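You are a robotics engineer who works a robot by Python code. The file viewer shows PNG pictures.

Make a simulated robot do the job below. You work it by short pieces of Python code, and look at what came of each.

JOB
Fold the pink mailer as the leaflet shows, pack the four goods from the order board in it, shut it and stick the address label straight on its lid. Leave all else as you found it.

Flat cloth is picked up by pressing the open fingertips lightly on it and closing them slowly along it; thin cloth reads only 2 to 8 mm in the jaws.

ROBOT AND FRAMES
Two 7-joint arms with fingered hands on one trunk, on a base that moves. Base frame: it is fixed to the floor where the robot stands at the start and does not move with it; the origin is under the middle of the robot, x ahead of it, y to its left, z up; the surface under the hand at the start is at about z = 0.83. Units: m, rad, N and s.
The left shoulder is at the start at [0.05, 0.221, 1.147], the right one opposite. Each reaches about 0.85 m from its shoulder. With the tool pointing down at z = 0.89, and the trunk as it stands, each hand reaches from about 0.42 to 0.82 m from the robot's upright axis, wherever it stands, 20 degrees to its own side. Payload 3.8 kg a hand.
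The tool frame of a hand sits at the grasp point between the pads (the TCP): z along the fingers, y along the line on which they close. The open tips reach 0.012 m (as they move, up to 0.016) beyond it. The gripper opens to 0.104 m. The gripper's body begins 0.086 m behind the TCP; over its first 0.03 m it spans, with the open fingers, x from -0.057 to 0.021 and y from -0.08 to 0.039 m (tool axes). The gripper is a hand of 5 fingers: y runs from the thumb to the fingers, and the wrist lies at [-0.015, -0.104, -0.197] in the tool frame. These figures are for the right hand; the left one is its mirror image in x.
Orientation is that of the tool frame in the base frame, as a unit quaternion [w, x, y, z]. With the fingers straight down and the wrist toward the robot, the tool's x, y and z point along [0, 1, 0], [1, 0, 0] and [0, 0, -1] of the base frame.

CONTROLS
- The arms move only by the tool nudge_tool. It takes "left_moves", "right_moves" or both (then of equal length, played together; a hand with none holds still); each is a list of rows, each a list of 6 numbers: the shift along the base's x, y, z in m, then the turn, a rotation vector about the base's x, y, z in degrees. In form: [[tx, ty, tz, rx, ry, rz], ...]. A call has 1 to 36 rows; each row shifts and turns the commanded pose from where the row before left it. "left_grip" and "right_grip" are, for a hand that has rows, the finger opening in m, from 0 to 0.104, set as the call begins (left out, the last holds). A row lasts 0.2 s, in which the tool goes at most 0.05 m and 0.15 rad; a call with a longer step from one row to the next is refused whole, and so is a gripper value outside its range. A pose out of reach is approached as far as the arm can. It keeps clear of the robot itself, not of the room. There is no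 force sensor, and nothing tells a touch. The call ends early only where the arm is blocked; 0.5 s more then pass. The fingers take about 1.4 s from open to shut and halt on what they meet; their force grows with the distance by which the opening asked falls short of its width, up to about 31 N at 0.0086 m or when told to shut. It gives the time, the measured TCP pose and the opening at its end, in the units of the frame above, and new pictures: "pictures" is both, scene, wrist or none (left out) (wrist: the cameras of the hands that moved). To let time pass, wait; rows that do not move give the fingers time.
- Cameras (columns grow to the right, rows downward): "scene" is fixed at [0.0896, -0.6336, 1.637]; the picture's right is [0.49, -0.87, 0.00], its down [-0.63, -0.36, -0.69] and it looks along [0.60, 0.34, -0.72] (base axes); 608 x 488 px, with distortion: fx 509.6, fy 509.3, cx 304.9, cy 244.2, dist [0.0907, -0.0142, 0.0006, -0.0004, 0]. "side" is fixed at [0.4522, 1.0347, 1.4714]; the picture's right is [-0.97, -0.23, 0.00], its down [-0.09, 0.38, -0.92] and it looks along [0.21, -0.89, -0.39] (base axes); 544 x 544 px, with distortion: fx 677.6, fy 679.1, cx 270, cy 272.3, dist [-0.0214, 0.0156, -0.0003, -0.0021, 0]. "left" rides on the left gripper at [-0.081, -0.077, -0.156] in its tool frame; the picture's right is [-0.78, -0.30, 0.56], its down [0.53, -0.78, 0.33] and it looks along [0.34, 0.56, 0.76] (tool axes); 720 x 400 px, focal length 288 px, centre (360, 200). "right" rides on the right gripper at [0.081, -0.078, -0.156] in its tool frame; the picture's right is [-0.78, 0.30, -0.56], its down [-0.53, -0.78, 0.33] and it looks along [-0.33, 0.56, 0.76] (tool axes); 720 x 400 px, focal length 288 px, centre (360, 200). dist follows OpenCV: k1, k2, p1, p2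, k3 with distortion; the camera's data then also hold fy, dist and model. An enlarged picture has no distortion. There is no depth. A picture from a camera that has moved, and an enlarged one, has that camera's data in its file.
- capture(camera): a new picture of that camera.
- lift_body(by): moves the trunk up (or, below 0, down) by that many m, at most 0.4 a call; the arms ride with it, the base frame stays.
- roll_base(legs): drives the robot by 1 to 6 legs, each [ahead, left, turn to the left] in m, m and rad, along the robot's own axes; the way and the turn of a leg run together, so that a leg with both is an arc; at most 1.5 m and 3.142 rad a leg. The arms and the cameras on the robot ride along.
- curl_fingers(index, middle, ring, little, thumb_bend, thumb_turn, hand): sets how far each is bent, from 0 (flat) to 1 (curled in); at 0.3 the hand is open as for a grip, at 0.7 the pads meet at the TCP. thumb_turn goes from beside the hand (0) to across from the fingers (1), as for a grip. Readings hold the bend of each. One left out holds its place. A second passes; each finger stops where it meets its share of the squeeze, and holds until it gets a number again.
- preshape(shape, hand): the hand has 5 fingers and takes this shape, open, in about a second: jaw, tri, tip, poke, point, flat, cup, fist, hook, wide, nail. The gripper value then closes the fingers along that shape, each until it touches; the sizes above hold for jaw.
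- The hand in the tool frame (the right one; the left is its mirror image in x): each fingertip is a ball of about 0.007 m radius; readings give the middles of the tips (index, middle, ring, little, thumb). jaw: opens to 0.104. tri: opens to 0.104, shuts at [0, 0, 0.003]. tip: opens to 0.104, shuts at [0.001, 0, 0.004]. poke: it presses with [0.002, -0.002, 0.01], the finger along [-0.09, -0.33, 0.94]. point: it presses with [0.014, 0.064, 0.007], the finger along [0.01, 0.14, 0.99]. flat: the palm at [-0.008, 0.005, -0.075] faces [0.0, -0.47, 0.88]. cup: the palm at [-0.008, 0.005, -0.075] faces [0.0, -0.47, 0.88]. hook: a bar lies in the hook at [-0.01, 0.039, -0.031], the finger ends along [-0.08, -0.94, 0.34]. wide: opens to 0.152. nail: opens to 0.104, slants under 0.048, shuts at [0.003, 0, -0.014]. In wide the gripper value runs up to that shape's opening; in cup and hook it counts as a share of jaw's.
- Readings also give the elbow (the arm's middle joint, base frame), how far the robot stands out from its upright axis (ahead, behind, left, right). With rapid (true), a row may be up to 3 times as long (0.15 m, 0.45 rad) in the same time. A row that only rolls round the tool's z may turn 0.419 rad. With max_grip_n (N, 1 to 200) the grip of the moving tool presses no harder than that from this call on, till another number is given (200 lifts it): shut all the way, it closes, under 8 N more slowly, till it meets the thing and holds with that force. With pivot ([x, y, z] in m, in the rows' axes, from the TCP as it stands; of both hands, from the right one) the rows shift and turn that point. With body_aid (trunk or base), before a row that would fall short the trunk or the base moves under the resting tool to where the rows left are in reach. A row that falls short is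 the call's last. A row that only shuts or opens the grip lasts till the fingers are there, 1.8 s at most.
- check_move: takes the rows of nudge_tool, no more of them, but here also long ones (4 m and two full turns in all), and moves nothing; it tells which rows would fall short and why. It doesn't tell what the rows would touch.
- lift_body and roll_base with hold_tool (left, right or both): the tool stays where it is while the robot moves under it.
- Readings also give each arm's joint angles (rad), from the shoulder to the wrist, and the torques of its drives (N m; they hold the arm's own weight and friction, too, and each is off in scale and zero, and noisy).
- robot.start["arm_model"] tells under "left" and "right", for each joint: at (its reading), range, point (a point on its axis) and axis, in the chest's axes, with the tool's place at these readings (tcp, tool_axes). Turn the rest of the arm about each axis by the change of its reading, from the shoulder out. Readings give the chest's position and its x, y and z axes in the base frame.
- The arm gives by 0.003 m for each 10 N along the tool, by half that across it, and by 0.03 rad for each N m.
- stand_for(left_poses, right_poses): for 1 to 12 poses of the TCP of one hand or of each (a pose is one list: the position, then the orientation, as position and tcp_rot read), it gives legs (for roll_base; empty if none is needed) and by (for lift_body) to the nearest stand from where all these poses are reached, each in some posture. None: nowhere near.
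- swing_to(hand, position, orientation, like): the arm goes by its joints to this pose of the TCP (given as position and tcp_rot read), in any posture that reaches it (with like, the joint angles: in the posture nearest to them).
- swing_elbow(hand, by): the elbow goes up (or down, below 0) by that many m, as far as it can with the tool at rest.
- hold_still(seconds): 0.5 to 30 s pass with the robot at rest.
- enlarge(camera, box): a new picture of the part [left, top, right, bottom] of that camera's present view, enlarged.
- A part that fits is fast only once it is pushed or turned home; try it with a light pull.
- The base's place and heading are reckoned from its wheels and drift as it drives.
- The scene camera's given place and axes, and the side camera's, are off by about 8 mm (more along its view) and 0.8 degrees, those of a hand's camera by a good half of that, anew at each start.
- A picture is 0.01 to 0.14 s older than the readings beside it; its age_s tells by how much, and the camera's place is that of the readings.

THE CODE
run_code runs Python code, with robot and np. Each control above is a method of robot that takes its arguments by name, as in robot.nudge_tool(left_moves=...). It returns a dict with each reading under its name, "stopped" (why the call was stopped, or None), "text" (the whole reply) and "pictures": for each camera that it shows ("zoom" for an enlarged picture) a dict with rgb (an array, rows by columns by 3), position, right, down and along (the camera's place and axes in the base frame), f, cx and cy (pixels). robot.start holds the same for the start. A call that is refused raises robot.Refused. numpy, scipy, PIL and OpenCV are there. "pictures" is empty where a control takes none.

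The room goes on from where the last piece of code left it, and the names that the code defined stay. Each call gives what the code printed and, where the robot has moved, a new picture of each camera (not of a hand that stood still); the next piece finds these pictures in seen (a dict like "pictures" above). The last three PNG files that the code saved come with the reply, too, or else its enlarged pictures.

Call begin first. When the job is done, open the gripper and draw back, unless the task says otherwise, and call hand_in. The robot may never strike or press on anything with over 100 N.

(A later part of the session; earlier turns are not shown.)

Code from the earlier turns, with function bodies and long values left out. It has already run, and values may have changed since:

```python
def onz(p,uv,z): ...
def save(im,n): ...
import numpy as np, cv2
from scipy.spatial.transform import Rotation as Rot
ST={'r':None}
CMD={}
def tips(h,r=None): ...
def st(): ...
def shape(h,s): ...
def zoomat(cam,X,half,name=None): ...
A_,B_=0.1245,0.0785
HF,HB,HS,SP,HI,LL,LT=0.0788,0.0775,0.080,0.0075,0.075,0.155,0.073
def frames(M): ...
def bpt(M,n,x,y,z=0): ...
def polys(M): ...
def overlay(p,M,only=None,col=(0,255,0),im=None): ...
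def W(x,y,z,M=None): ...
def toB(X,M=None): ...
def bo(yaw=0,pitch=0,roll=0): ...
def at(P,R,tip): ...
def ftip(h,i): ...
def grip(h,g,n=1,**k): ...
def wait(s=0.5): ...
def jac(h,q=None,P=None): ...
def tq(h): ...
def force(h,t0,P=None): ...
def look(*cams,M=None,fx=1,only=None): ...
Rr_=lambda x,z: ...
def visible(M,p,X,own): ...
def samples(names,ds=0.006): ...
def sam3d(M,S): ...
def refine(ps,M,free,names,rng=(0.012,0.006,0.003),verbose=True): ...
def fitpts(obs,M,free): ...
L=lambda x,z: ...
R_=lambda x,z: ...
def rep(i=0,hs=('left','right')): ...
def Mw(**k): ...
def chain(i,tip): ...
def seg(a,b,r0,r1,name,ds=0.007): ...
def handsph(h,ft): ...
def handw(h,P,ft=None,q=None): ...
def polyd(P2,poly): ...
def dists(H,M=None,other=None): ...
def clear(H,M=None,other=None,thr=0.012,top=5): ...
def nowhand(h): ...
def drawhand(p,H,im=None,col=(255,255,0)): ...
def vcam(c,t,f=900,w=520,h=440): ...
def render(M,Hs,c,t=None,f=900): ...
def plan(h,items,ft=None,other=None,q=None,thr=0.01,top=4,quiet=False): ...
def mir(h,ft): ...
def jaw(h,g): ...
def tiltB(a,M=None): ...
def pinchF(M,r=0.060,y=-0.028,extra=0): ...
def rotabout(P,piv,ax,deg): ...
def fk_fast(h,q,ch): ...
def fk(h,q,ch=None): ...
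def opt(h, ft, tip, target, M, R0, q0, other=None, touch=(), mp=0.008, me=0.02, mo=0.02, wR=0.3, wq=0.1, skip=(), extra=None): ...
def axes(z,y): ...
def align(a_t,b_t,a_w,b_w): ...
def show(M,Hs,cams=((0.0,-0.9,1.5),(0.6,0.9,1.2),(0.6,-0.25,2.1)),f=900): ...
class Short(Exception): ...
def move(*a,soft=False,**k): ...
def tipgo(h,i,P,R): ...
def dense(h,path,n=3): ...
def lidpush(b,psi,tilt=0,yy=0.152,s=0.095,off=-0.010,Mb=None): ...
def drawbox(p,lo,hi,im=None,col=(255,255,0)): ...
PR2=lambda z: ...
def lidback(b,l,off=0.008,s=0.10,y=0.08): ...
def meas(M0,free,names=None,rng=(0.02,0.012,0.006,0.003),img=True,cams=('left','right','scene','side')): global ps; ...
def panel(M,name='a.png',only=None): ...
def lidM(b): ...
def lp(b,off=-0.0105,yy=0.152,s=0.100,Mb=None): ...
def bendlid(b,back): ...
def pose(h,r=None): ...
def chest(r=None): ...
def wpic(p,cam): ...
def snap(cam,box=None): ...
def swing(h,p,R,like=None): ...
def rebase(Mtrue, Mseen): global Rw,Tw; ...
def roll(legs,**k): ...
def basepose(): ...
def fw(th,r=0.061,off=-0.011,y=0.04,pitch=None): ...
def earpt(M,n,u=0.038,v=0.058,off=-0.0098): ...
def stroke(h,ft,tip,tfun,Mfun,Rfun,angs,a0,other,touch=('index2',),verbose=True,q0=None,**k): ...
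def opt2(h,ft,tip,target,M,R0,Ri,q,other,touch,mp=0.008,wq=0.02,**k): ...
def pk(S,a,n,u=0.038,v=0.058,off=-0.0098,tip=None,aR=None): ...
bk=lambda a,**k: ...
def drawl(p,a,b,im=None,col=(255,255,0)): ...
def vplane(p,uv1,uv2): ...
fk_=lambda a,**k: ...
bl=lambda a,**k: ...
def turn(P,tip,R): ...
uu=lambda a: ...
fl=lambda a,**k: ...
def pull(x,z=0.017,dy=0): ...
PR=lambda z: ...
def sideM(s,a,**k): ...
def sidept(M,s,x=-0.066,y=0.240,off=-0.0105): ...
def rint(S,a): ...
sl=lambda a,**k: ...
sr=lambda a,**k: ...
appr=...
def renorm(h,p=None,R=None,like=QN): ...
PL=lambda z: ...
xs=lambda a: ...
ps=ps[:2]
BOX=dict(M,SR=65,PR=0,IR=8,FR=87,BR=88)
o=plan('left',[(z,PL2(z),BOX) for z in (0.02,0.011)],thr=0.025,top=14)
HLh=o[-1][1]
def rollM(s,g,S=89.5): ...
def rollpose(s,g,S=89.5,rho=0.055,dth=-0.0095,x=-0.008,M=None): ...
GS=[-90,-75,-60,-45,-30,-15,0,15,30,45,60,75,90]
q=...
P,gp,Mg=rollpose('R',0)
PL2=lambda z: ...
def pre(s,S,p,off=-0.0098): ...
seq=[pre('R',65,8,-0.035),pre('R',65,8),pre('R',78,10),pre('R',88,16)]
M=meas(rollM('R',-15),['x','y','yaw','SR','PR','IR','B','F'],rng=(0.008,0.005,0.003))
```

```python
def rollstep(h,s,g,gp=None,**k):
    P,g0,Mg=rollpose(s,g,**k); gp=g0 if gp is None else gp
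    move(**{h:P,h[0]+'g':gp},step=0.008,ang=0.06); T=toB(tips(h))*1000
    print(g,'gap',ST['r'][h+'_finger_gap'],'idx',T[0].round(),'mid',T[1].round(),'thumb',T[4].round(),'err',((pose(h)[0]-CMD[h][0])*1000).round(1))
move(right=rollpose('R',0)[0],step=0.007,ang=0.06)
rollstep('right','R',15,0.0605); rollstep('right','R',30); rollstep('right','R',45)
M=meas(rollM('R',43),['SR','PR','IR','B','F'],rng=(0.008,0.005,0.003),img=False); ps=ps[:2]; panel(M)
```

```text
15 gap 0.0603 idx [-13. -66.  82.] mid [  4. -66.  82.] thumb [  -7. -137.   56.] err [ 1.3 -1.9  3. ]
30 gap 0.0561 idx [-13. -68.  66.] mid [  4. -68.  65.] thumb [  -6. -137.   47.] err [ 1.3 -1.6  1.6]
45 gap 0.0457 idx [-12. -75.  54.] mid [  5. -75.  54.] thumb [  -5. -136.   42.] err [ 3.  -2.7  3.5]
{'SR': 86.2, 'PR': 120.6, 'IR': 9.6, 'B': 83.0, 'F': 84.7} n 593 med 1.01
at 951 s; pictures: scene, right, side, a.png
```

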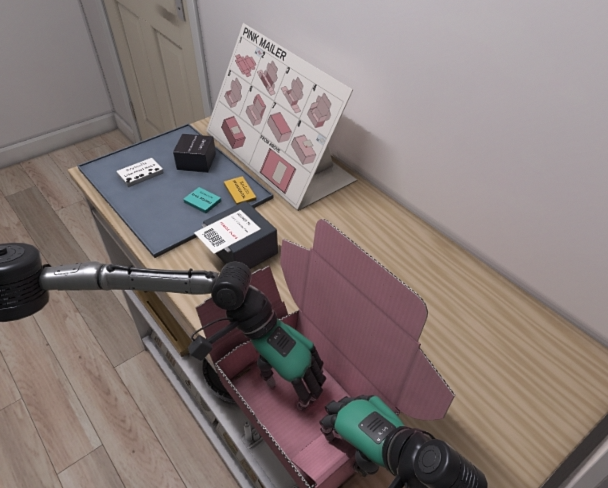

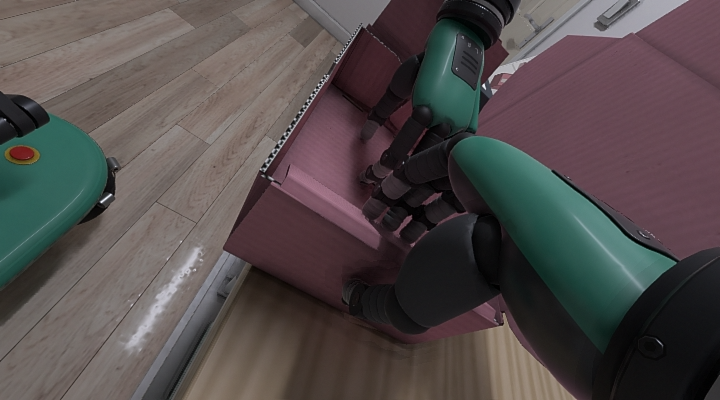

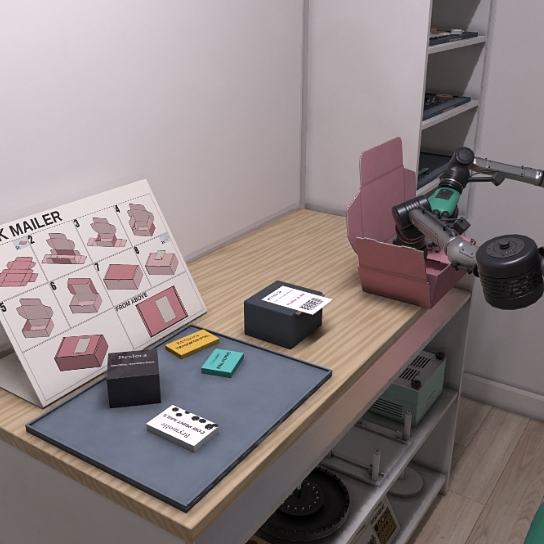

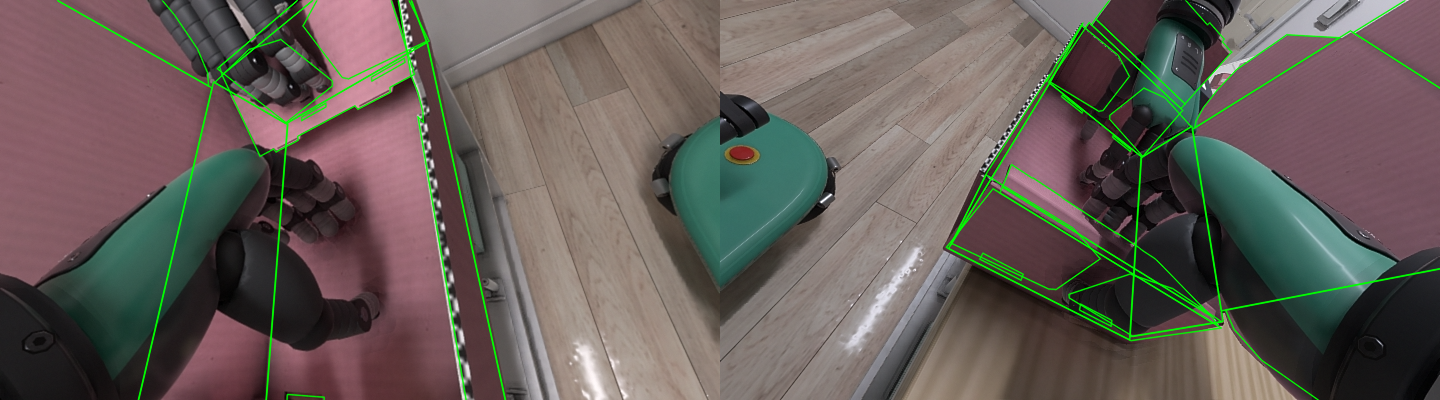

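```python
M=refine(ps+[snap('scene'),snap('side')],dict(M,B=87,F=86),['B','F','L'],['F','L','T','DL','DR'],rng=(0.015,0.008,0.004))
z=zoomat('right',W(-0.078,-0.12,0.075),70); z2=zoomat('scene',W(-0.07,-0.11,0.07),45)
z3=zoomat('left',W(0.0,-0.08,0.03),140)
save(np.vstack([np.hstack([z['rgb'],z3['rgb']])]),'a.png'); save(z2['rgb'],'b.png')
```

```text
{'B': 82.3, 'F': 84.3, 'L': 1.7} n 355 med 1.02
at 951 s; pictures: a.png, b.png
```

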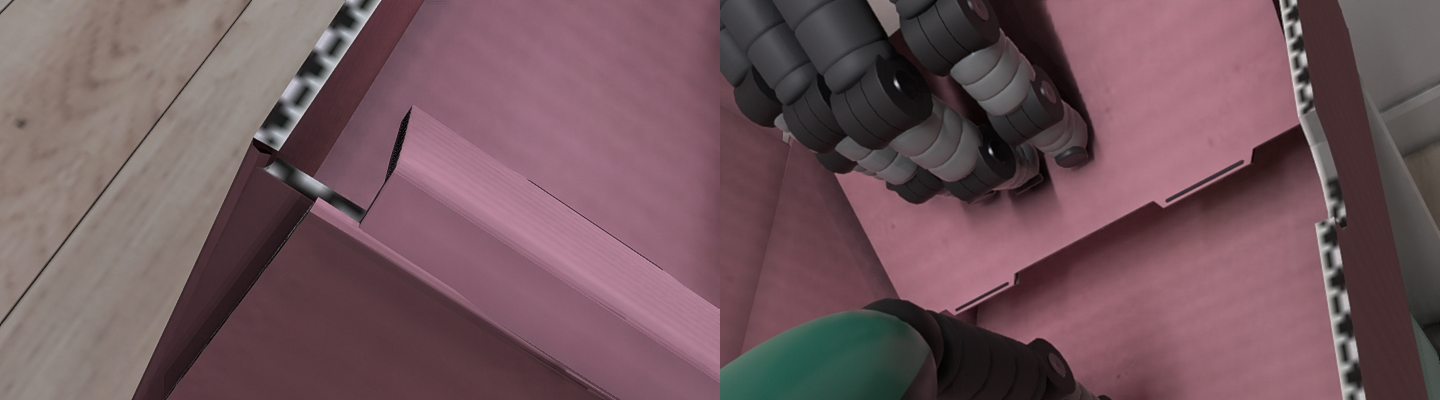

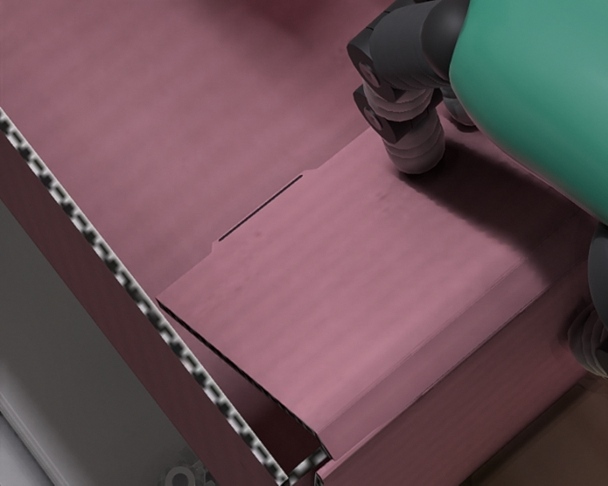

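```python
rollstep('right','R',58,dth=-0.008); rollstep('right','R',70,dth=-0.0075); rollstep('right','R',80,dth=-0.007)
z=zoomat('right',W(-0.078,-0.12,0.06),110); z3=zoomat('left',W(0.0,-0.115,0.01),110)
save(np.hstack([z['rgb'],z3['rgb']]),'a.png')
```

```text
58 gap 0.0371 idx [-12. -84.  43.] mid [  5. -85.  43.] thumb [  -5. -133.   39.] err [ 2.4 -2.8  3.3]
70 gap 0.03 idx [-12. -97.  36.] mid [  5. -95.  37.] thumb [  -6. -133.   37.] err [ 1.9 -4.6  3.7]
80 gap 0.0216 idx [ -10. -104.   34.] mid [   6. -104.   35.] thumb [  -5. -133.   36.] err [ 3.1 -5.   5.8]
at 954 s; pictures: scene, right, side, a.png
```

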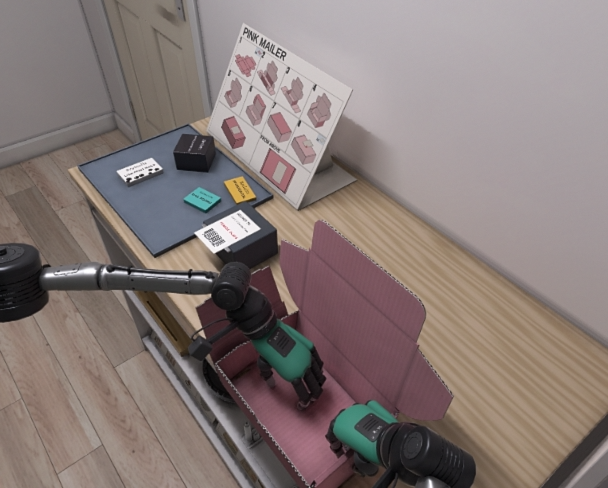

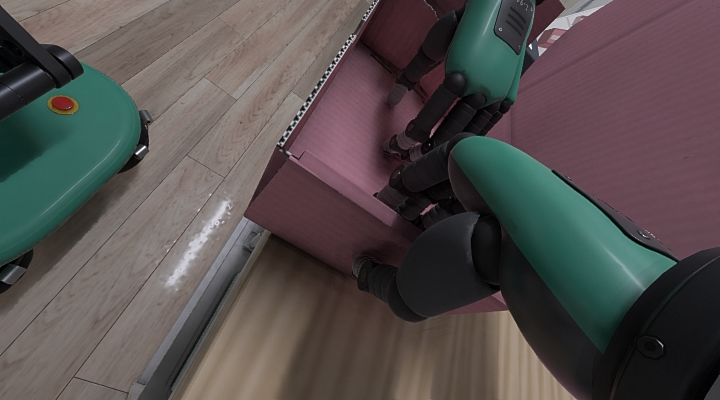

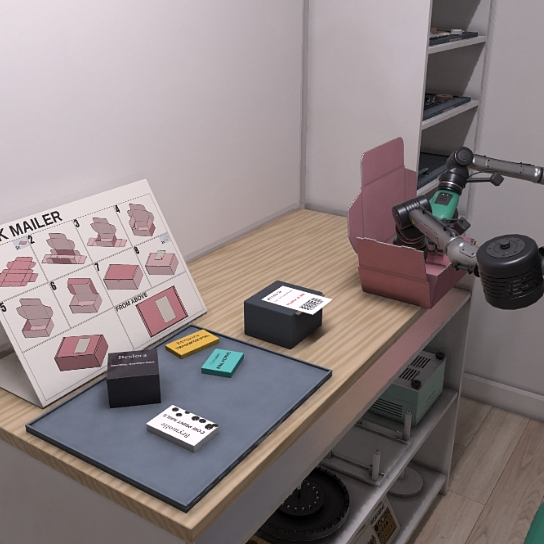

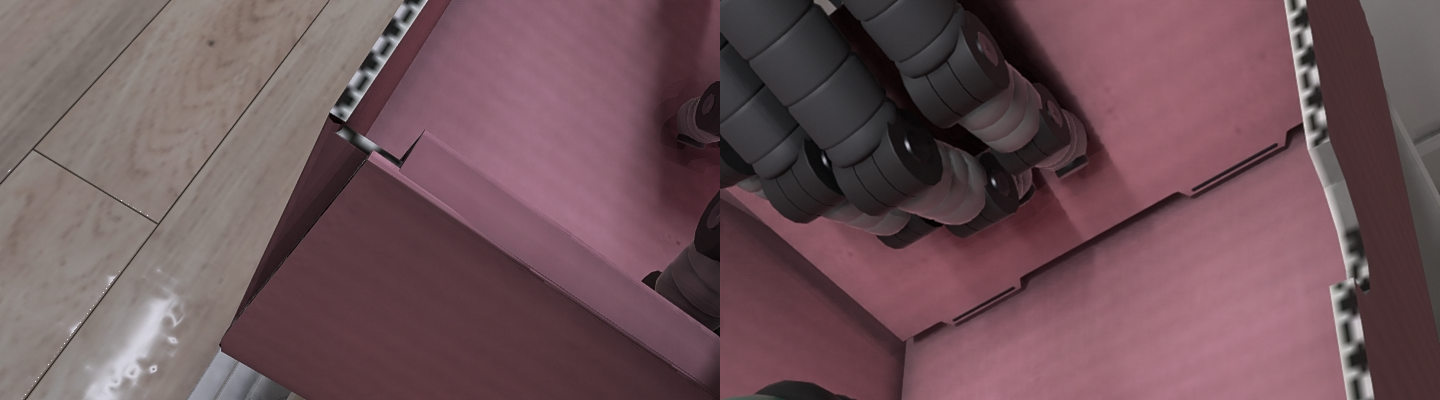

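```python
import inspect,os
print(os.listdir('.'))
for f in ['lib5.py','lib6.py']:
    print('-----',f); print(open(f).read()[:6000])
st()
print(BOX)
```

```text
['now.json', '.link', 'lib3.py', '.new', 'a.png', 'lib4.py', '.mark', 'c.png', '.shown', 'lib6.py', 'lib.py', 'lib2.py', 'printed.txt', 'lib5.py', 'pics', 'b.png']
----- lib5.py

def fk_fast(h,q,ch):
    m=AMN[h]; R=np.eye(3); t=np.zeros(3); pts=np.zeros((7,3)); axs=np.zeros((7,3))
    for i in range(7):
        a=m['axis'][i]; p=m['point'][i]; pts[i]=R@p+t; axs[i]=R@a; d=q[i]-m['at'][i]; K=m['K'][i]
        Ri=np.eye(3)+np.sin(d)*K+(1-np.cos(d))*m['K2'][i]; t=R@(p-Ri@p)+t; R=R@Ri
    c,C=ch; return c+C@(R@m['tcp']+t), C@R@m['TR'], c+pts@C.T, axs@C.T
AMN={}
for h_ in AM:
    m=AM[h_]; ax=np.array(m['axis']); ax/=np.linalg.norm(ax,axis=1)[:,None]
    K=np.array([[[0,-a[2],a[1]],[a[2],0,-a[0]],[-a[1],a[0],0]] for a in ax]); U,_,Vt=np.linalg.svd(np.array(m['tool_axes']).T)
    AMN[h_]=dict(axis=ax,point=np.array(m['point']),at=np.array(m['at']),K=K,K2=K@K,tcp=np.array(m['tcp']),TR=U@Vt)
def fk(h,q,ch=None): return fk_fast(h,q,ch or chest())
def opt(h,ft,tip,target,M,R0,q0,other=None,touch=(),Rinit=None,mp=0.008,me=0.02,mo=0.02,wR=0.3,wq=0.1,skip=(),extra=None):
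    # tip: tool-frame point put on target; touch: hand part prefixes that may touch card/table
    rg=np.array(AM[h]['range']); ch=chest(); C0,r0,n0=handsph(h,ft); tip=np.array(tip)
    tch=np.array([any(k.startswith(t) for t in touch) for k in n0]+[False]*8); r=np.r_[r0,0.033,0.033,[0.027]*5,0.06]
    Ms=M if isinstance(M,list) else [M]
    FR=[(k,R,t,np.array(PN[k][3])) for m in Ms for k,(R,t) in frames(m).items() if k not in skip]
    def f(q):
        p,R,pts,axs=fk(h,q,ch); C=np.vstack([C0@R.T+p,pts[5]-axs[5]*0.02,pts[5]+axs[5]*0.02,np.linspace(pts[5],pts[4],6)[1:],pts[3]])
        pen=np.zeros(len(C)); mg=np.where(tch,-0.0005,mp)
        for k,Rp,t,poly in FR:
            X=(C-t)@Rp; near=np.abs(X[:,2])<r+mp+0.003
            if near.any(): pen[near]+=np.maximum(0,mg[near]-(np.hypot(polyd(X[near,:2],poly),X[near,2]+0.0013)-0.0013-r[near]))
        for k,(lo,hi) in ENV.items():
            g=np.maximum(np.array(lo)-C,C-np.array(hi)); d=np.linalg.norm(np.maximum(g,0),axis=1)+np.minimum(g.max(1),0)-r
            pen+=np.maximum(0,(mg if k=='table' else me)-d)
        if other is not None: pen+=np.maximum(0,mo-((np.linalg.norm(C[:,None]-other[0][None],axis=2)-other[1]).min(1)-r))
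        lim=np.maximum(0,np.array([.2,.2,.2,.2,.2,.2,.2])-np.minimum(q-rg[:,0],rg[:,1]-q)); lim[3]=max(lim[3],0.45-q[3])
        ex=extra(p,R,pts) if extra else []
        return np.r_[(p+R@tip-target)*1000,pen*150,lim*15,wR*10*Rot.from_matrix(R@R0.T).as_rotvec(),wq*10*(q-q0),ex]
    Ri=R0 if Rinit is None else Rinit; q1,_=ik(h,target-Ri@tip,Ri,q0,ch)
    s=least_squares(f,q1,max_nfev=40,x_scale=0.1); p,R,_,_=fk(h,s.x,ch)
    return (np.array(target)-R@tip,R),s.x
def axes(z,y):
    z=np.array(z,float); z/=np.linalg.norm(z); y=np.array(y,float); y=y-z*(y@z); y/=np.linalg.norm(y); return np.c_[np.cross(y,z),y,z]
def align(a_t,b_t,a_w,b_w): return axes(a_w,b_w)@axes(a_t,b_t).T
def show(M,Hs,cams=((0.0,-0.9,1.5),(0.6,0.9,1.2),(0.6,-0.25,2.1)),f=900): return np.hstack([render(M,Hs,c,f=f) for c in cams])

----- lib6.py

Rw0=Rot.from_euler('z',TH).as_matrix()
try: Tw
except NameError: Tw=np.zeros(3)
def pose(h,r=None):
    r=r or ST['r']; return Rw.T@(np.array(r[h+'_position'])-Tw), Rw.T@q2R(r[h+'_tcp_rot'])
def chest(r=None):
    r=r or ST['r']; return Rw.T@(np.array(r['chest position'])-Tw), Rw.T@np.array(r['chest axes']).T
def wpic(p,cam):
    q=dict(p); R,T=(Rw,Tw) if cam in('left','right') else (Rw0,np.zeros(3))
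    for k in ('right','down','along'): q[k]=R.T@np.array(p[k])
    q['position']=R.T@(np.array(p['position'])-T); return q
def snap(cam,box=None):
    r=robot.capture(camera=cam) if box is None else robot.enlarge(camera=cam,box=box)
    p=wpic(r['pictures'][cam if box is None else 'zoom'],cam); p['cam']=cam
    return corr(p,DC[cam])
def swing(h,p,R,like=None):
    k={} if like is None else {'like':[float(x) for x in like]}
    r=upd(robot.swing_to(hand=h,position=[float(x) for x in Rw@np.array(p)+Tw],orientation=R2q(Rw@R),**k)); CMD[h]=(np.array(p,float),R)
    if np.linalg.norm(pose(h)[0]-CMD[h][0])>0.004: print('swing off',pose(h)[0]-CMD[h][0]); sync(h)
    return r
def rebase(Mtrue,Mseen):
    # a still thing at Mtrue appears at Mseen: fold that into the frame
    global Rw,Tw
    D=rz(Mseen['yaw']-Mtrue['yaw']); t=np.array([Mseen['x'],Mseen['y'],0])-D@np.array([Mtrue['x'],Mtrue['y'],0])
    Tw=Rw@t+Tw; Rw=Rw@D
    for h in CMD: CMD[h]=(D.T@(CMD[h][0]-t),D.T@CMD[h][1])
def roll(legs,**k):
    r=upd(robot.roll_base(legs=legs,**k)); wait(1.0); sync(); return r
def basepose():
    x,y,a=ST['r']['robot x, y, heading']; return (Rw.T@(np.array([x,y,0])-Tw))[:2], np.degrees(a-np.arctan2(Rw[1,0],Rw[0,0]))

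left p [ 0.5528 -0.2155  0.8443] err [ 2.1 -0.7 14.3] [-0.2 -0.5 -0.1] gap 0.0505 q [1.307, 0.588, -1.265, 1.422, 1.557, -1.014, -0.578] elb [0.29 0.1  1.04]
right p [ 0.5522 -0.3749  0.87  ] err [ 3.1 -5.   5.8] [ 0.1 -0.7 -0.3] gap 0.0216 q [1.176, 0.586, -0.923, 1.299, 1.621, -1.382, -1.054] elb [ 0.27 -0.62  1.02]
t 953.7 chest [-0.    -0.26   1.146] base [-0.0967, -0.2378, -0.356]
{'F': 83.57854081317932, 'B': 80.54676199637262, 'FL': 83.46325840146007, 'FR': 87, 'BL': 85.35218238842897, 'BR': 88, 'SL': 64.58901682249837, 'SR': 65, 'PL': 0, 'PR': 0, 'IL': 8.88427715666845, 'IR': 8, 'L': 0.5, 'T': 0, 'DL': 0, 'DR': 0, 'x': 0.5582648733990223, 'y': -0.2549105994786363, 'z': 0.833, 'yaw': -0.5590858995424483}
at 954 s; pictures: none, as the robot has not moved
```

```python
import dis
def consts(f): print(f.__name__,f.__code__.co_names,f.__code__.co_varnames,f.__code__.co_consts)
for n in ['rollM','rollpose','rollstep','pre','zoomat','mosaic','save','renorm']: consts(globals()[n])
for g in (58,70,80,90):
    P,gp,M=rollpose('R',g); print(g,toB(P[0]).round(4),gp,{k:round(M[k],1) for k in ('SR','PR','IR')},P[1][:,2].round(2))
p1=zoomat('left',W(0,-0.115,0.03),0.09,'a.png'); p2=zoomat('scene',W(0,-0.05,0.05),0.2,'b.png'); p3=zoomat('side',W(0,-0.05,0.05),0.2,'c.png')
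```

```text
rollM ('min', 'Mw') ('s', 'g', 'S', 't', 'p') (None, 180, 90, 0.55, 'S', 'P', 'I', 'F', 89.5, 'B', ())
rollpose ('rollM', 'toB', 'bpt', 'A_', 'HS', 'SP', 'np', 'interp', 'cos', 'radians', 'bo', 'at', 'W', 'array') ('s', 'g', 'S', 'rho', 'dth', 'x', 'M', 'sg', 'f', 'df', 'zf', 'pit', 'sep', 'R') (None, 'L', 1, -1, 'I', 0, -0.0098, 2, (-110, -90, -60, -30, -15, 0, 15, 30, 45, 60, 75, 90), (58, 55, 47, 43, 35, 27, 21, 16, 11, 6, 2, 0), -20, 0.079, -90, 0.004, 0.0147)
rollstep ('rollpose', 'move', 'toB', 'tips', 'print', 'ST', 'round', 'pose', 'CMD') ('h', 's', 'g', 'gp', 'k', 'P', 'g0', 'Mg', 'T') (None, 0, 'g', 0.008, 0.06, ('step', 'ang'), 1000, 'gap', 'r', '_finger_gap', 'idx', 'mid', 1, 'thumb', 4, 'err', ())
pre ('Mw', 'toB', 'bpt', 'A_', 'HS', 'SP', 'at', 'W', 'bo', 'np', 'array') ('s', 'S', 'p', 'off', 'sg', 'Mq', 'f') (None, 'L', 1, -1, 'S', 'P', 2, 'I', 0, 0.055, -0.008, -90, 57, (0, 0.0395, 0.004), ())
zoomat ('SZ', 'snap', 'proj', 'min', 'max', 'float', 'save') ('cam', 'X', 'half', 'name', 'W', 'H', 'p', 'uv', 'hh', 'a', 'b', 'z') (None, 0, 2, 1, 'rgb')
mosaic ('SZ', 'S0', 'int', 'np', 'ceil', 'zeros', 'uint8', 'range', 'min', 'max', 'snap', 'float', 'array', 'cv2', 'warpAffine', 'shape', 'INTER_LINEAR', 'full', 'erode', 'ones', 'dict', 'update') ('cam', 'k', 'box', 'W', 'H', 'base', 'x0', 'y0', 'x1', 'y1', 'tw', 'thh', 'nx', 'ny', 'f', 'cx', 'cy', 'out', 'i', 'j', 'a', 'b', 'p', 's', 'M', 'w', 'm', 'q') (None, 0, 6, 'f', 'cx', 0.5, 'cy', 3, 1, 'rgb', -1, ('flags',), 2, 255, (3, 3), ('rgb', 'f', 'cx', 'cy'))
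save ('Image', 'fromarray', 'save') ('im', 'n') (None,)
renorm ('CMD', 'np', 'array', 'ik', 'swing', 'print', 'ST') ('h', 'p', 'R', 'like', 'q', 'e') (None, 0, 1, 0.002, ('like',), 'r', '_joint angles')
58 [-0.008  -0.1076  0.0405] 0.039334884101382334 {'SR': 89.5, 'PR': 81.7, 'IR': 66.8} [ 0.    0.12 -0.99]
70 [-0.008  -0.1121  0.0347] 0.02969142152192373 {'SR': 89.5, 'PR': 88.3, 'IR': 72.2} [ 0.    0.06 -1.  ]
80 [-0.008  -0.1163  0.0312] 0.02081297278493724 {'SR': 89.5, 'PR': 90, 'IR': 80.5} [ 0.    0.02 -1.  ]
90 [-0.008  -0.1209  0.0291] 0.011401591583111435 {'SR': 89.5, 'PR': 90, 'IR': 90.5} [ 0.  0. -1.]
at 954 s; pictures: a.png, b.png, c.png
```

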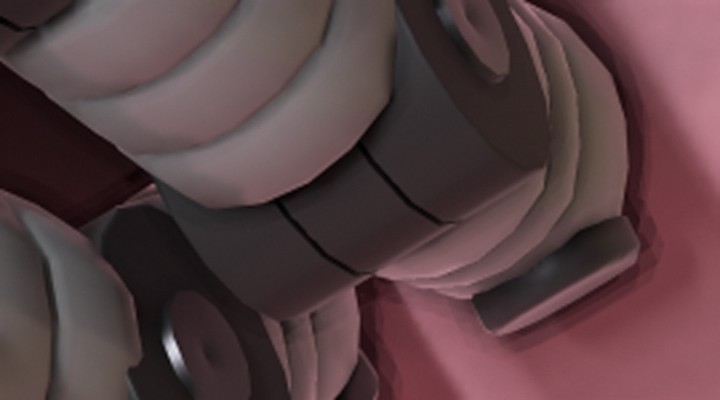

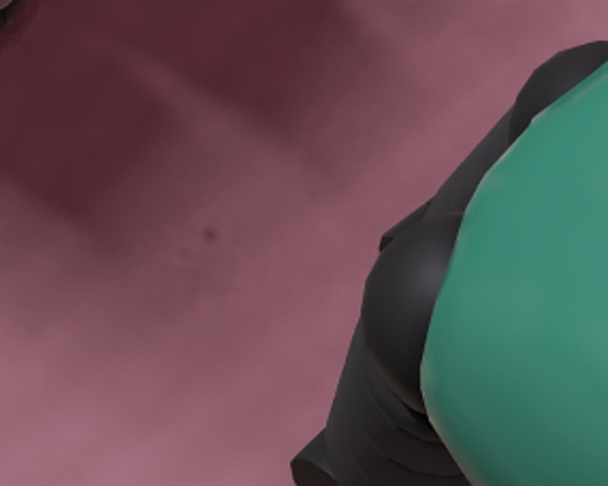

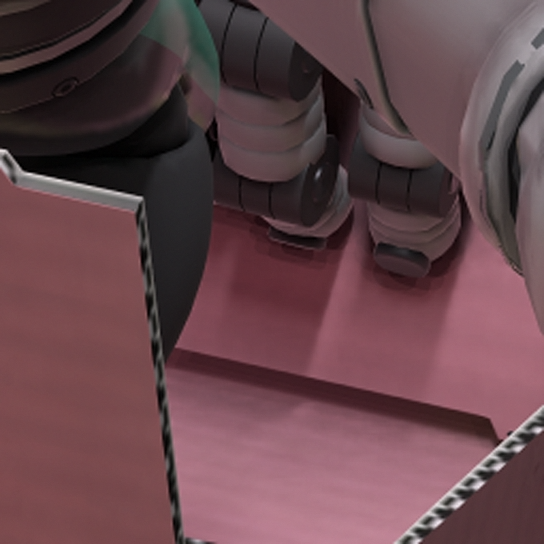

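```python
p1=zoomat('left',W(0,-0.115,0.02),170,'a.png'); p2=zoomat('scene',W(0,-0.05,0.05),150,'b.png'); p3=zoomat('right',W(0,-0.12,0.04),250,'c.png')
```

```text
at 954 s; pictures: a.png, b.png, c.png
```

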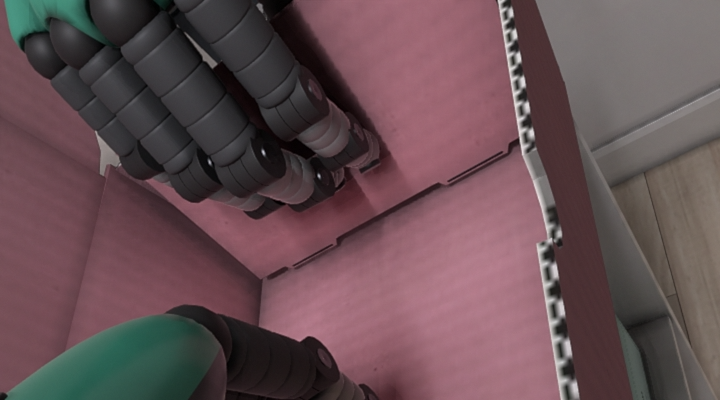

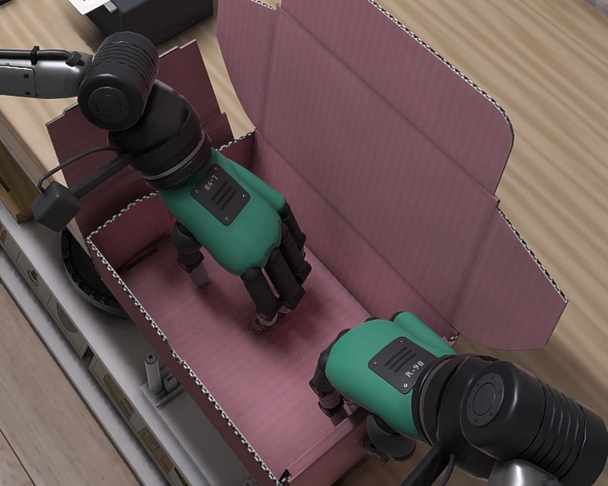

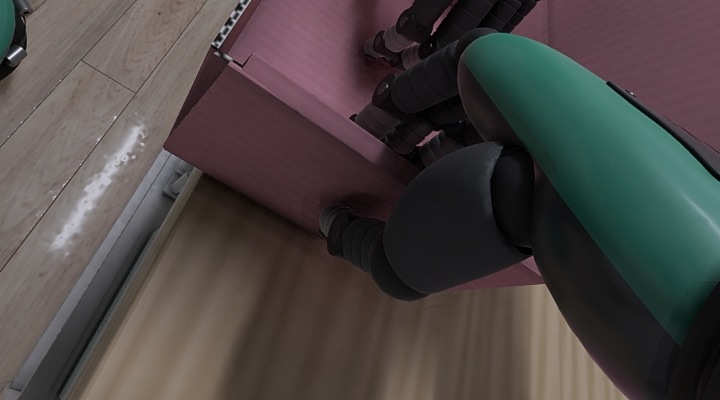

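```python
rollstep('right','R',86,dth=-0.007)
p1=zoomat('left',W(0,-0.115,0.01),110,'a.png')
rollstep('right','R',90,dth=-0.007)
p1=zoomat('left',W(0,-0.115,0.01),110,'b.png')
st()
```

```text
86 gap 0.0178 idx [ -12. -109.   32.] mid [   5. -108.   32.] thumb [  -5. -132.   33.] err [ 3.  -4.7  4.6]
90 gap 0.0162 idx [ -12. -109.   33.] mid [   5. -108.   33.] thumb [  -5. -132.   35.] err [ 2.1 -2.2  6.2]
left p [ 0.5528 -0.2153  0.8443] err [ 2.1 -0.5 14.3] [-0.2 -0.5 -0.1] gap 0.0505 q [1.307, 0.588, -1.265, 1.422, 1.557, -1.014, -0.578] elb [0.28 0.1  1.04]
right p [ 0.5512 -0.3768  0.8683] err [ 2.1 -2.2  6.2] [ 0.2 -0.5 -0.2] gap 0.0162 q [1.183, 0.588, -0.93, 1.3, 1.609, -1.391, -1.045] elb [ 0.27 -0.62  1.02]
t 955.3 chest [ 0.    -0.259  1.146] base [-0.0967, -0.2378, -0.356]
at 955 s; pictures: scene, right, side, a.png, b.png
```

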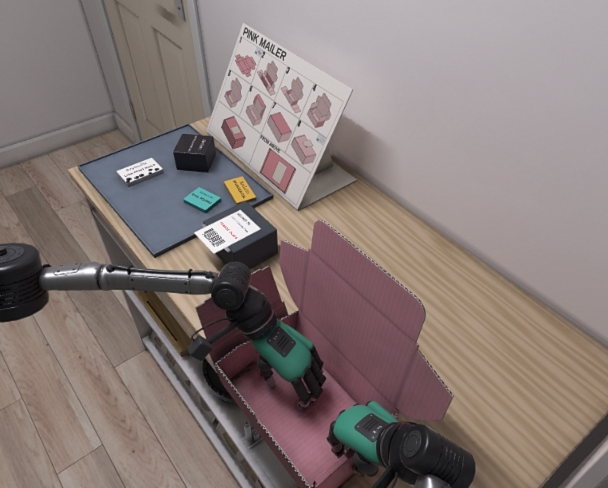

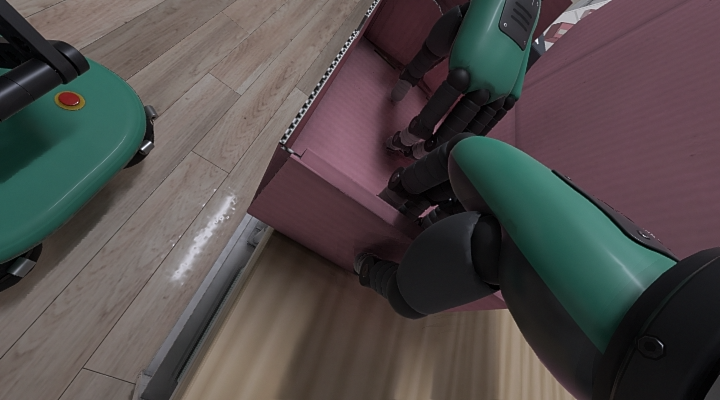

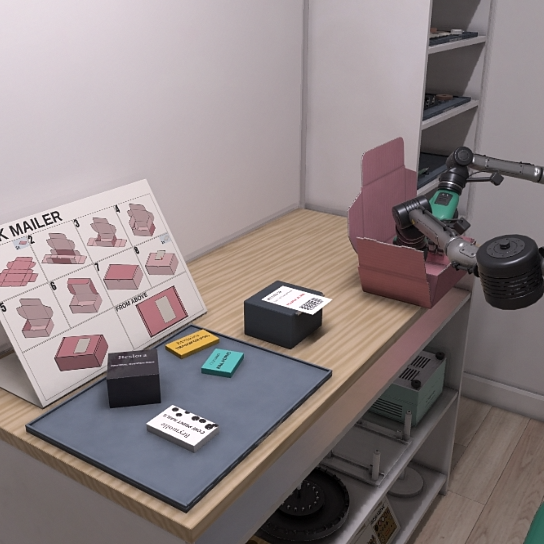

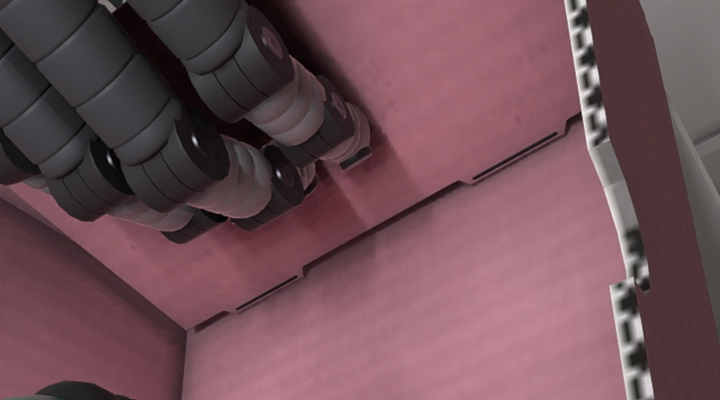

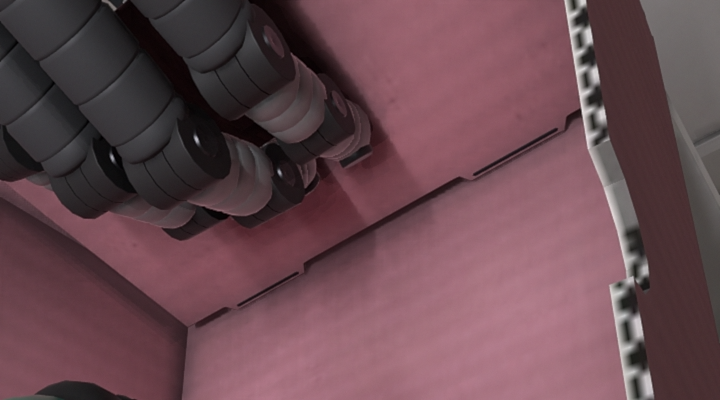

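```python
p1=zoomat('left',W(-0.042,-0.117,0.0),60,'a.png')
p2=zoomat('left',W(0.042,-0.117,0.0),60,'b.png')
M=Mw(SR=89.5,PR=90,IR=90.5,F=89.5,B=89.5)
p3=zoomat('left',W(0,-0.117,0.0),130)
save(overlay(p3,M,only=['base','IR']),'c.png')
```

```text
at 955 s; pictures: a.png, b.png, c.png
```

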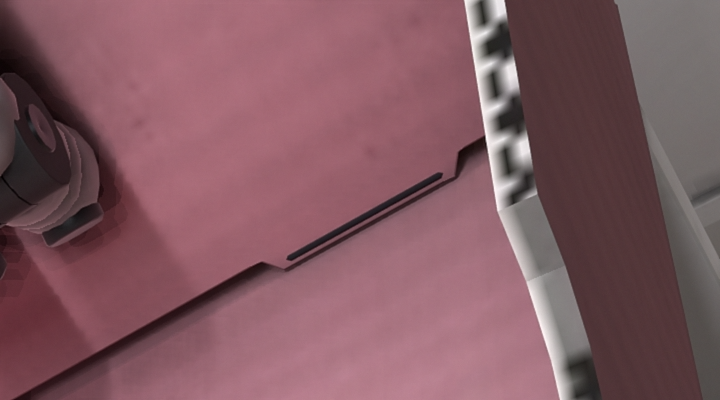

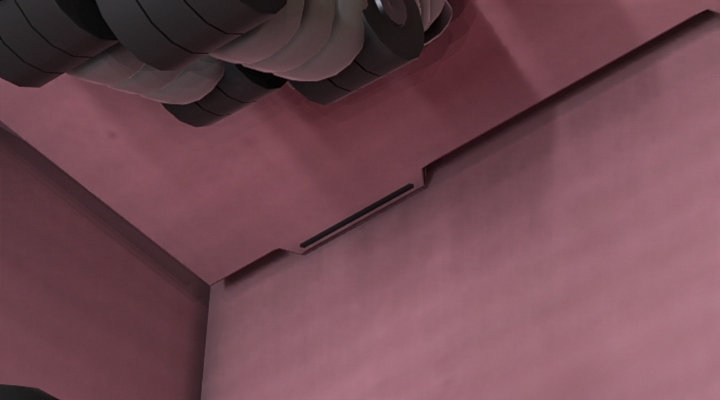

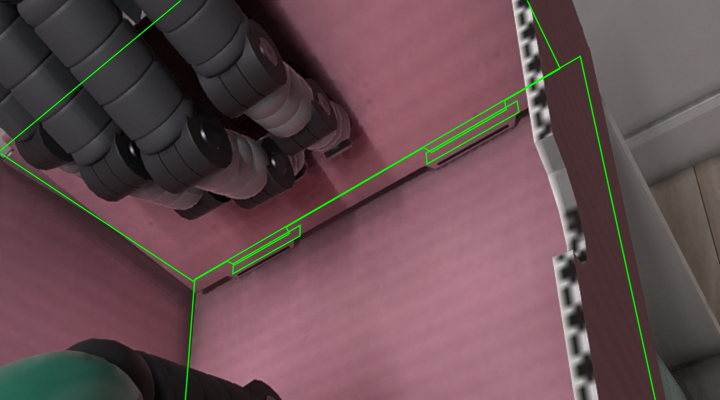

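```python
for uv in [(287,270),(456,178),(262,262),(459,151)]:
    print(uv,(toB(onz(p1,uv,0.833))*1000).round(1),(toB(onz(p1,uv,0.836))*1000).round(1))
for uv in [(302,254),(425,187),(210,286)]:
    print(uv,(toB(onz(p2,uv,0.833))*1000).round(1))
print(ST['r']['right_fingertips'])
print((np.array([toB(t) for t in tips('right')])*1000).round(1))
wait(10)
grip('right',0.024,3)
print((np.array([toB(t) for t in tips('right')])*1000).round(1))
p1=zoomat('left',W(-0.042,-0.117,0.0),60,'a.png')
grip('right',0.036,3)
print((np.array([toB(t) for t in tips('right')])*1000).round(1))
p1=zoomat('left',W(-0.042,-0.117,0.0),60,'b.png')
p1=zoomat('left',W(0,-0.115,0.02),170,'c.png')
```

```text
(287, 270) [ -29.5 -111.6    0. ] [ -31. -108.    3.]
(456, 178) [ -56.3 -111.2    0. ] [ -57.3 -107.6    3. ]
(262, 262) [ -25.5 -115.8    0. ] [ -27.2 -112.     3. ]
(459, 151) [ -57.3 -115.7    0. ] [ -58.3 -112.     3. ]
(302, 254) [  54.8 -112.3    0. ]
(425, 187) [  28. -112.    0.]
(210, 286) [  77.  -116.7    0. ]
[[0.0063, 0.0125, 0.0025], [-0.0109, 0.0143, 0.0023], [-0.0266, 0.0133, -0.0009], [-0.0427, 0.0127, -0.0127], [-0.0005, -0.0104, 0.0004]]
[[ -12.1 -109.4   32.8]
 [   5.1 -107.7   33.2]
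 [  20.8 -108.7   36.5]
 [  36.7 -109.4   48.5]
 [  -5.4 -132.3   34.9]]
[[ -12.5 -103.3   29.6]
 [   3.8 -103.7   28.9]
 [  19.9 -103.2   35.1]
 [  35.8 -104.1   44.7]
 [  -7.1 -135.3   30.7]]
[[ -13.9  -96.2   28. ]
 [   3.2  -96.9   27.6]
 [  19.2  -95.6   32. ]
 [  33.1  -95.6   44.4]
 [  -9.2 -148.    29. ]]
at 969 s; pictures: scene, right, side, a.png, b.png, c.png
```

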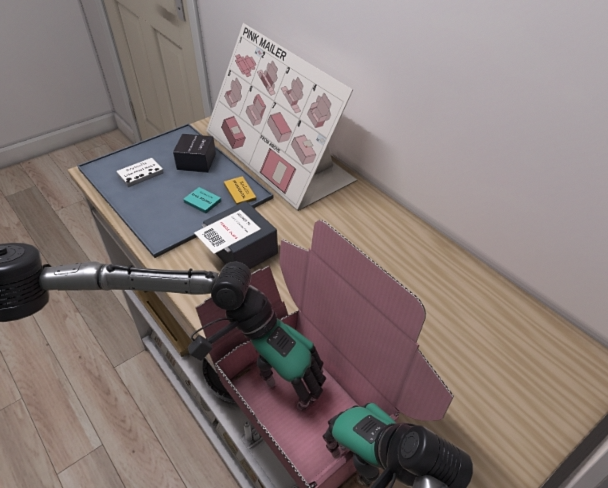

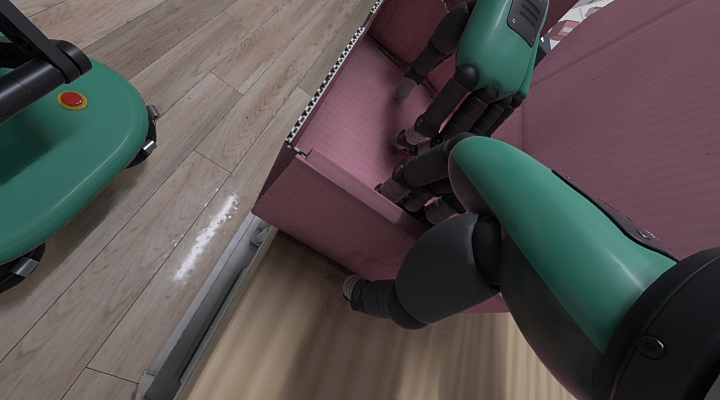

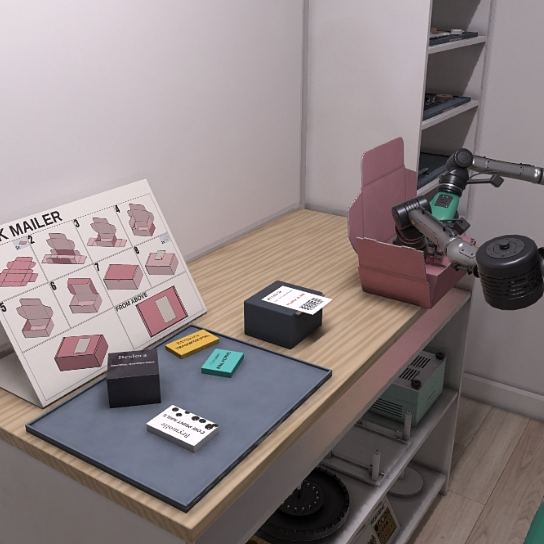

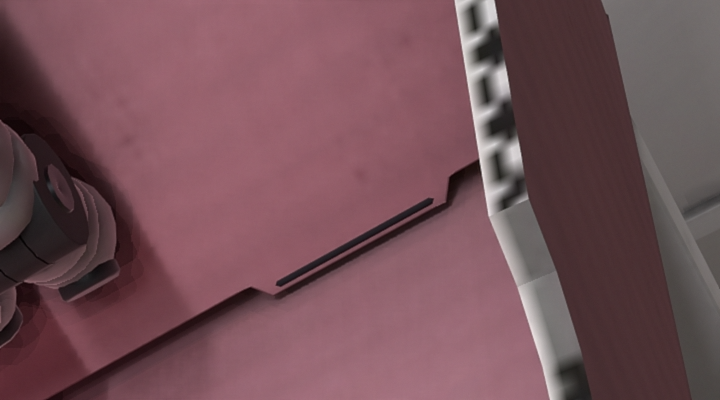

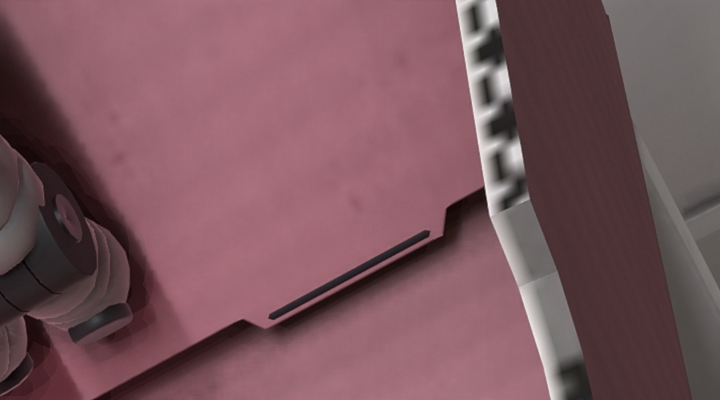

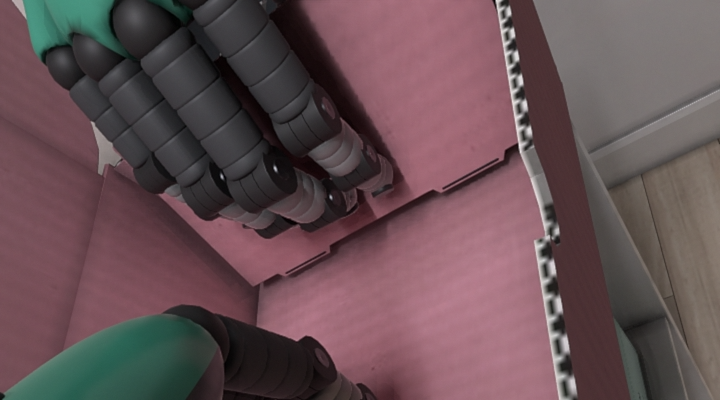

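```python
def tipsB(h): return (np.array([toB(t) for t in tips(h)])*1000).round(1).tolist()
P=(W(-0.008,-0.1195,0.018),bo(-90,0))
print(toB(CMD['right'][0]),Rot.from_matrix(CMD['right'][1]@P[1].T).magnitude())
P=(W(-0.008,-0.1195,0.017),CMD['right'][1])
grip('right',0.024,3)
move(right=P,step=0.005)
print(tipsB('right'))
grip('right',0.012,4)
print(tipsB('right'),ST['r']['right_finger_gap'])
p1=zoomat('left',W(-0.042,-0.117,0.0),60,'a.png')
grip('right',0.0,4)
print(tipsB('right'),ST['r']['right_finger_gap'])
p1=zoomat('left',W(-0.042,-0.117,0.0),60,'b.png')
p2=zoomat('left',W(0.042,-0.117,0.0),60,'c.png')
st()
```

```text
[-0.008  -0.1197  0.0291] 3.141592653589793
[[-13.8, -100.8, 15.1], [2.7, -100.4, 14.8], [18.7, -102.4, 19.0], [35.0, -101.1, 31.4], [-8.4, -141.9, 14.8]]
[[-13.5, -110.4, 15.9], [3.7, -108.8, 16.8], [20.9, -110.0, 19.4], [36.2, -111.5, 31.2], [-6.4, -133.2, 17.7]] 0.0127
[[-8.0, -115.2, 14.7], [3.3, -114.2, 16.0], [19.8, -113.8, 19.4], [35.5, -114.2, 29.8], [-7.6, -132.1, 16.0]] 0.0076
left p [ 0.5528 -0.2156  0.8443] err [ 2.2 -0.8 14.3] [-0.1 -0.5 -0.1] gap 0.0506 q [1.307, 0.588, -1.267, 1.422, 1.557, -1.016, -0.576] elb [0.28 0.1  1.05]
right p [ 0.5499 -0.3787  0.8507] err [ 0.8 -4.4  0.7] [-0.1 -0.2 -0.1] gap 0.0076 q [1.161, 0.585, -0.937, 1.292, 1.599, -1.375, -1.065] elb [ 0.27 -0.62  1.02]
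t 974.5 chest [ 0.    -0.259  1.146] base [-0.0968, -0.2378, -0.356]
at 975 s; pictures: scene, right, side, a.png, b.png, c.png
```

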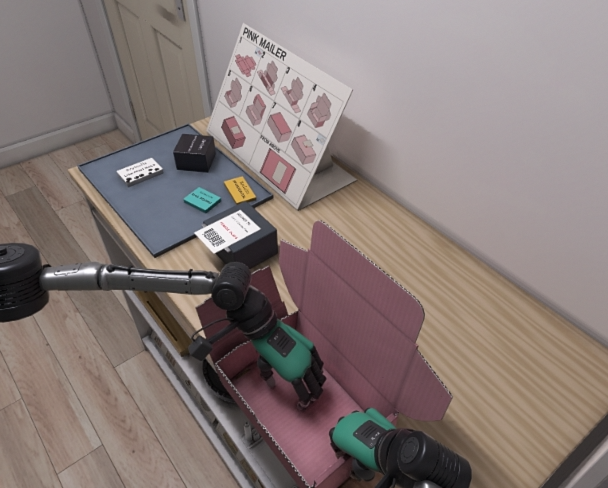

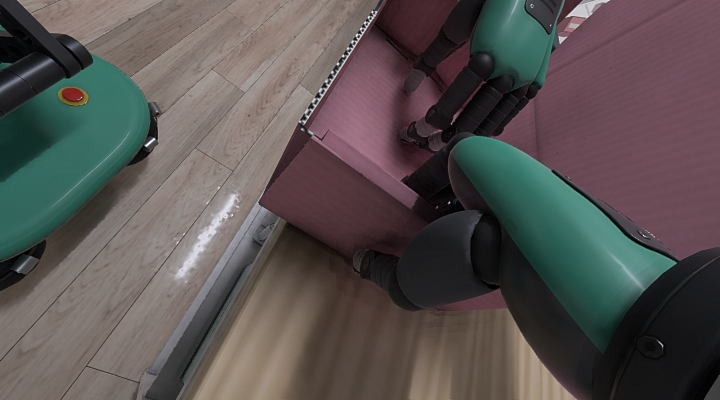

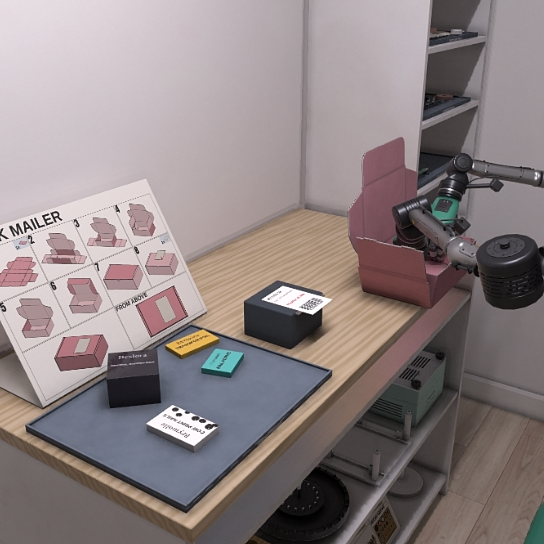

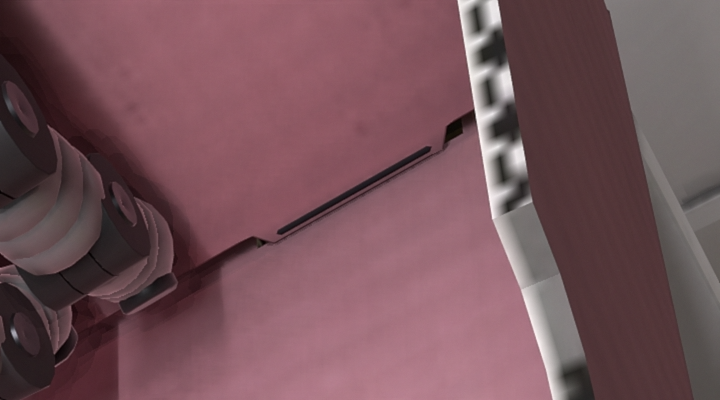

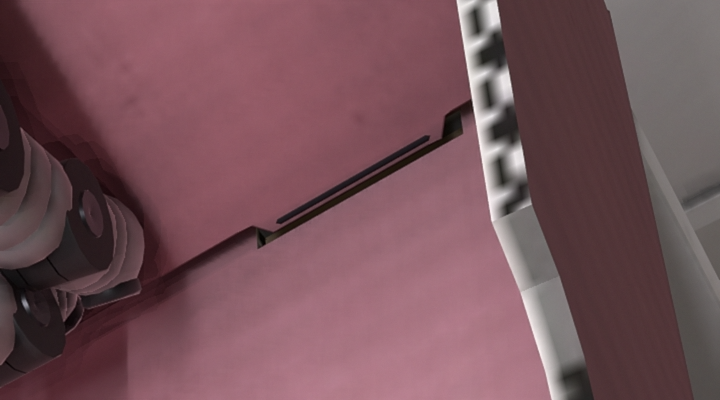

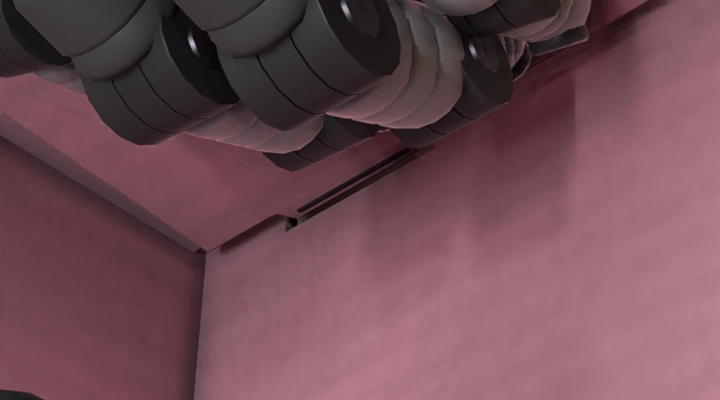

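```python
wait(25)
grip('right',0.014,3)
print(tipsB('right'),ST['r']['right_finger_gap'])
p1=zoomat('left',W(-0.042,-0.117,0.0),60,'a.png')
grip('right',0.024,3)
grip('right',0.04,3)
print(tipsB('right'),ST['r']['right_finger_gap'])
p1=zoomat('left',W(-0.042,-0.117,0.0),60,'b.png')
p1=zoomat('left',W(0,-0.115,0.02),170,'c.png')
```

```text
[[-12.8, -109.4, 15.9], [3.5, -107.9, 15.8], [19.2, -109.4, 18.5], [34.5, -109.2, 30.6], [-8.3, -134.9, 16.9]] 0.0153
[[-13.7, -94.0, 15.2], [3.1, -93.8, 14.2], [20.3, -93.7, 18.4], [34.2, -93.4, 31.3], [-8.0, -150.4, 15.1]] 0.0397
at 1004 s; pictures: scene, right, side, a.png, b.png, c.png
```

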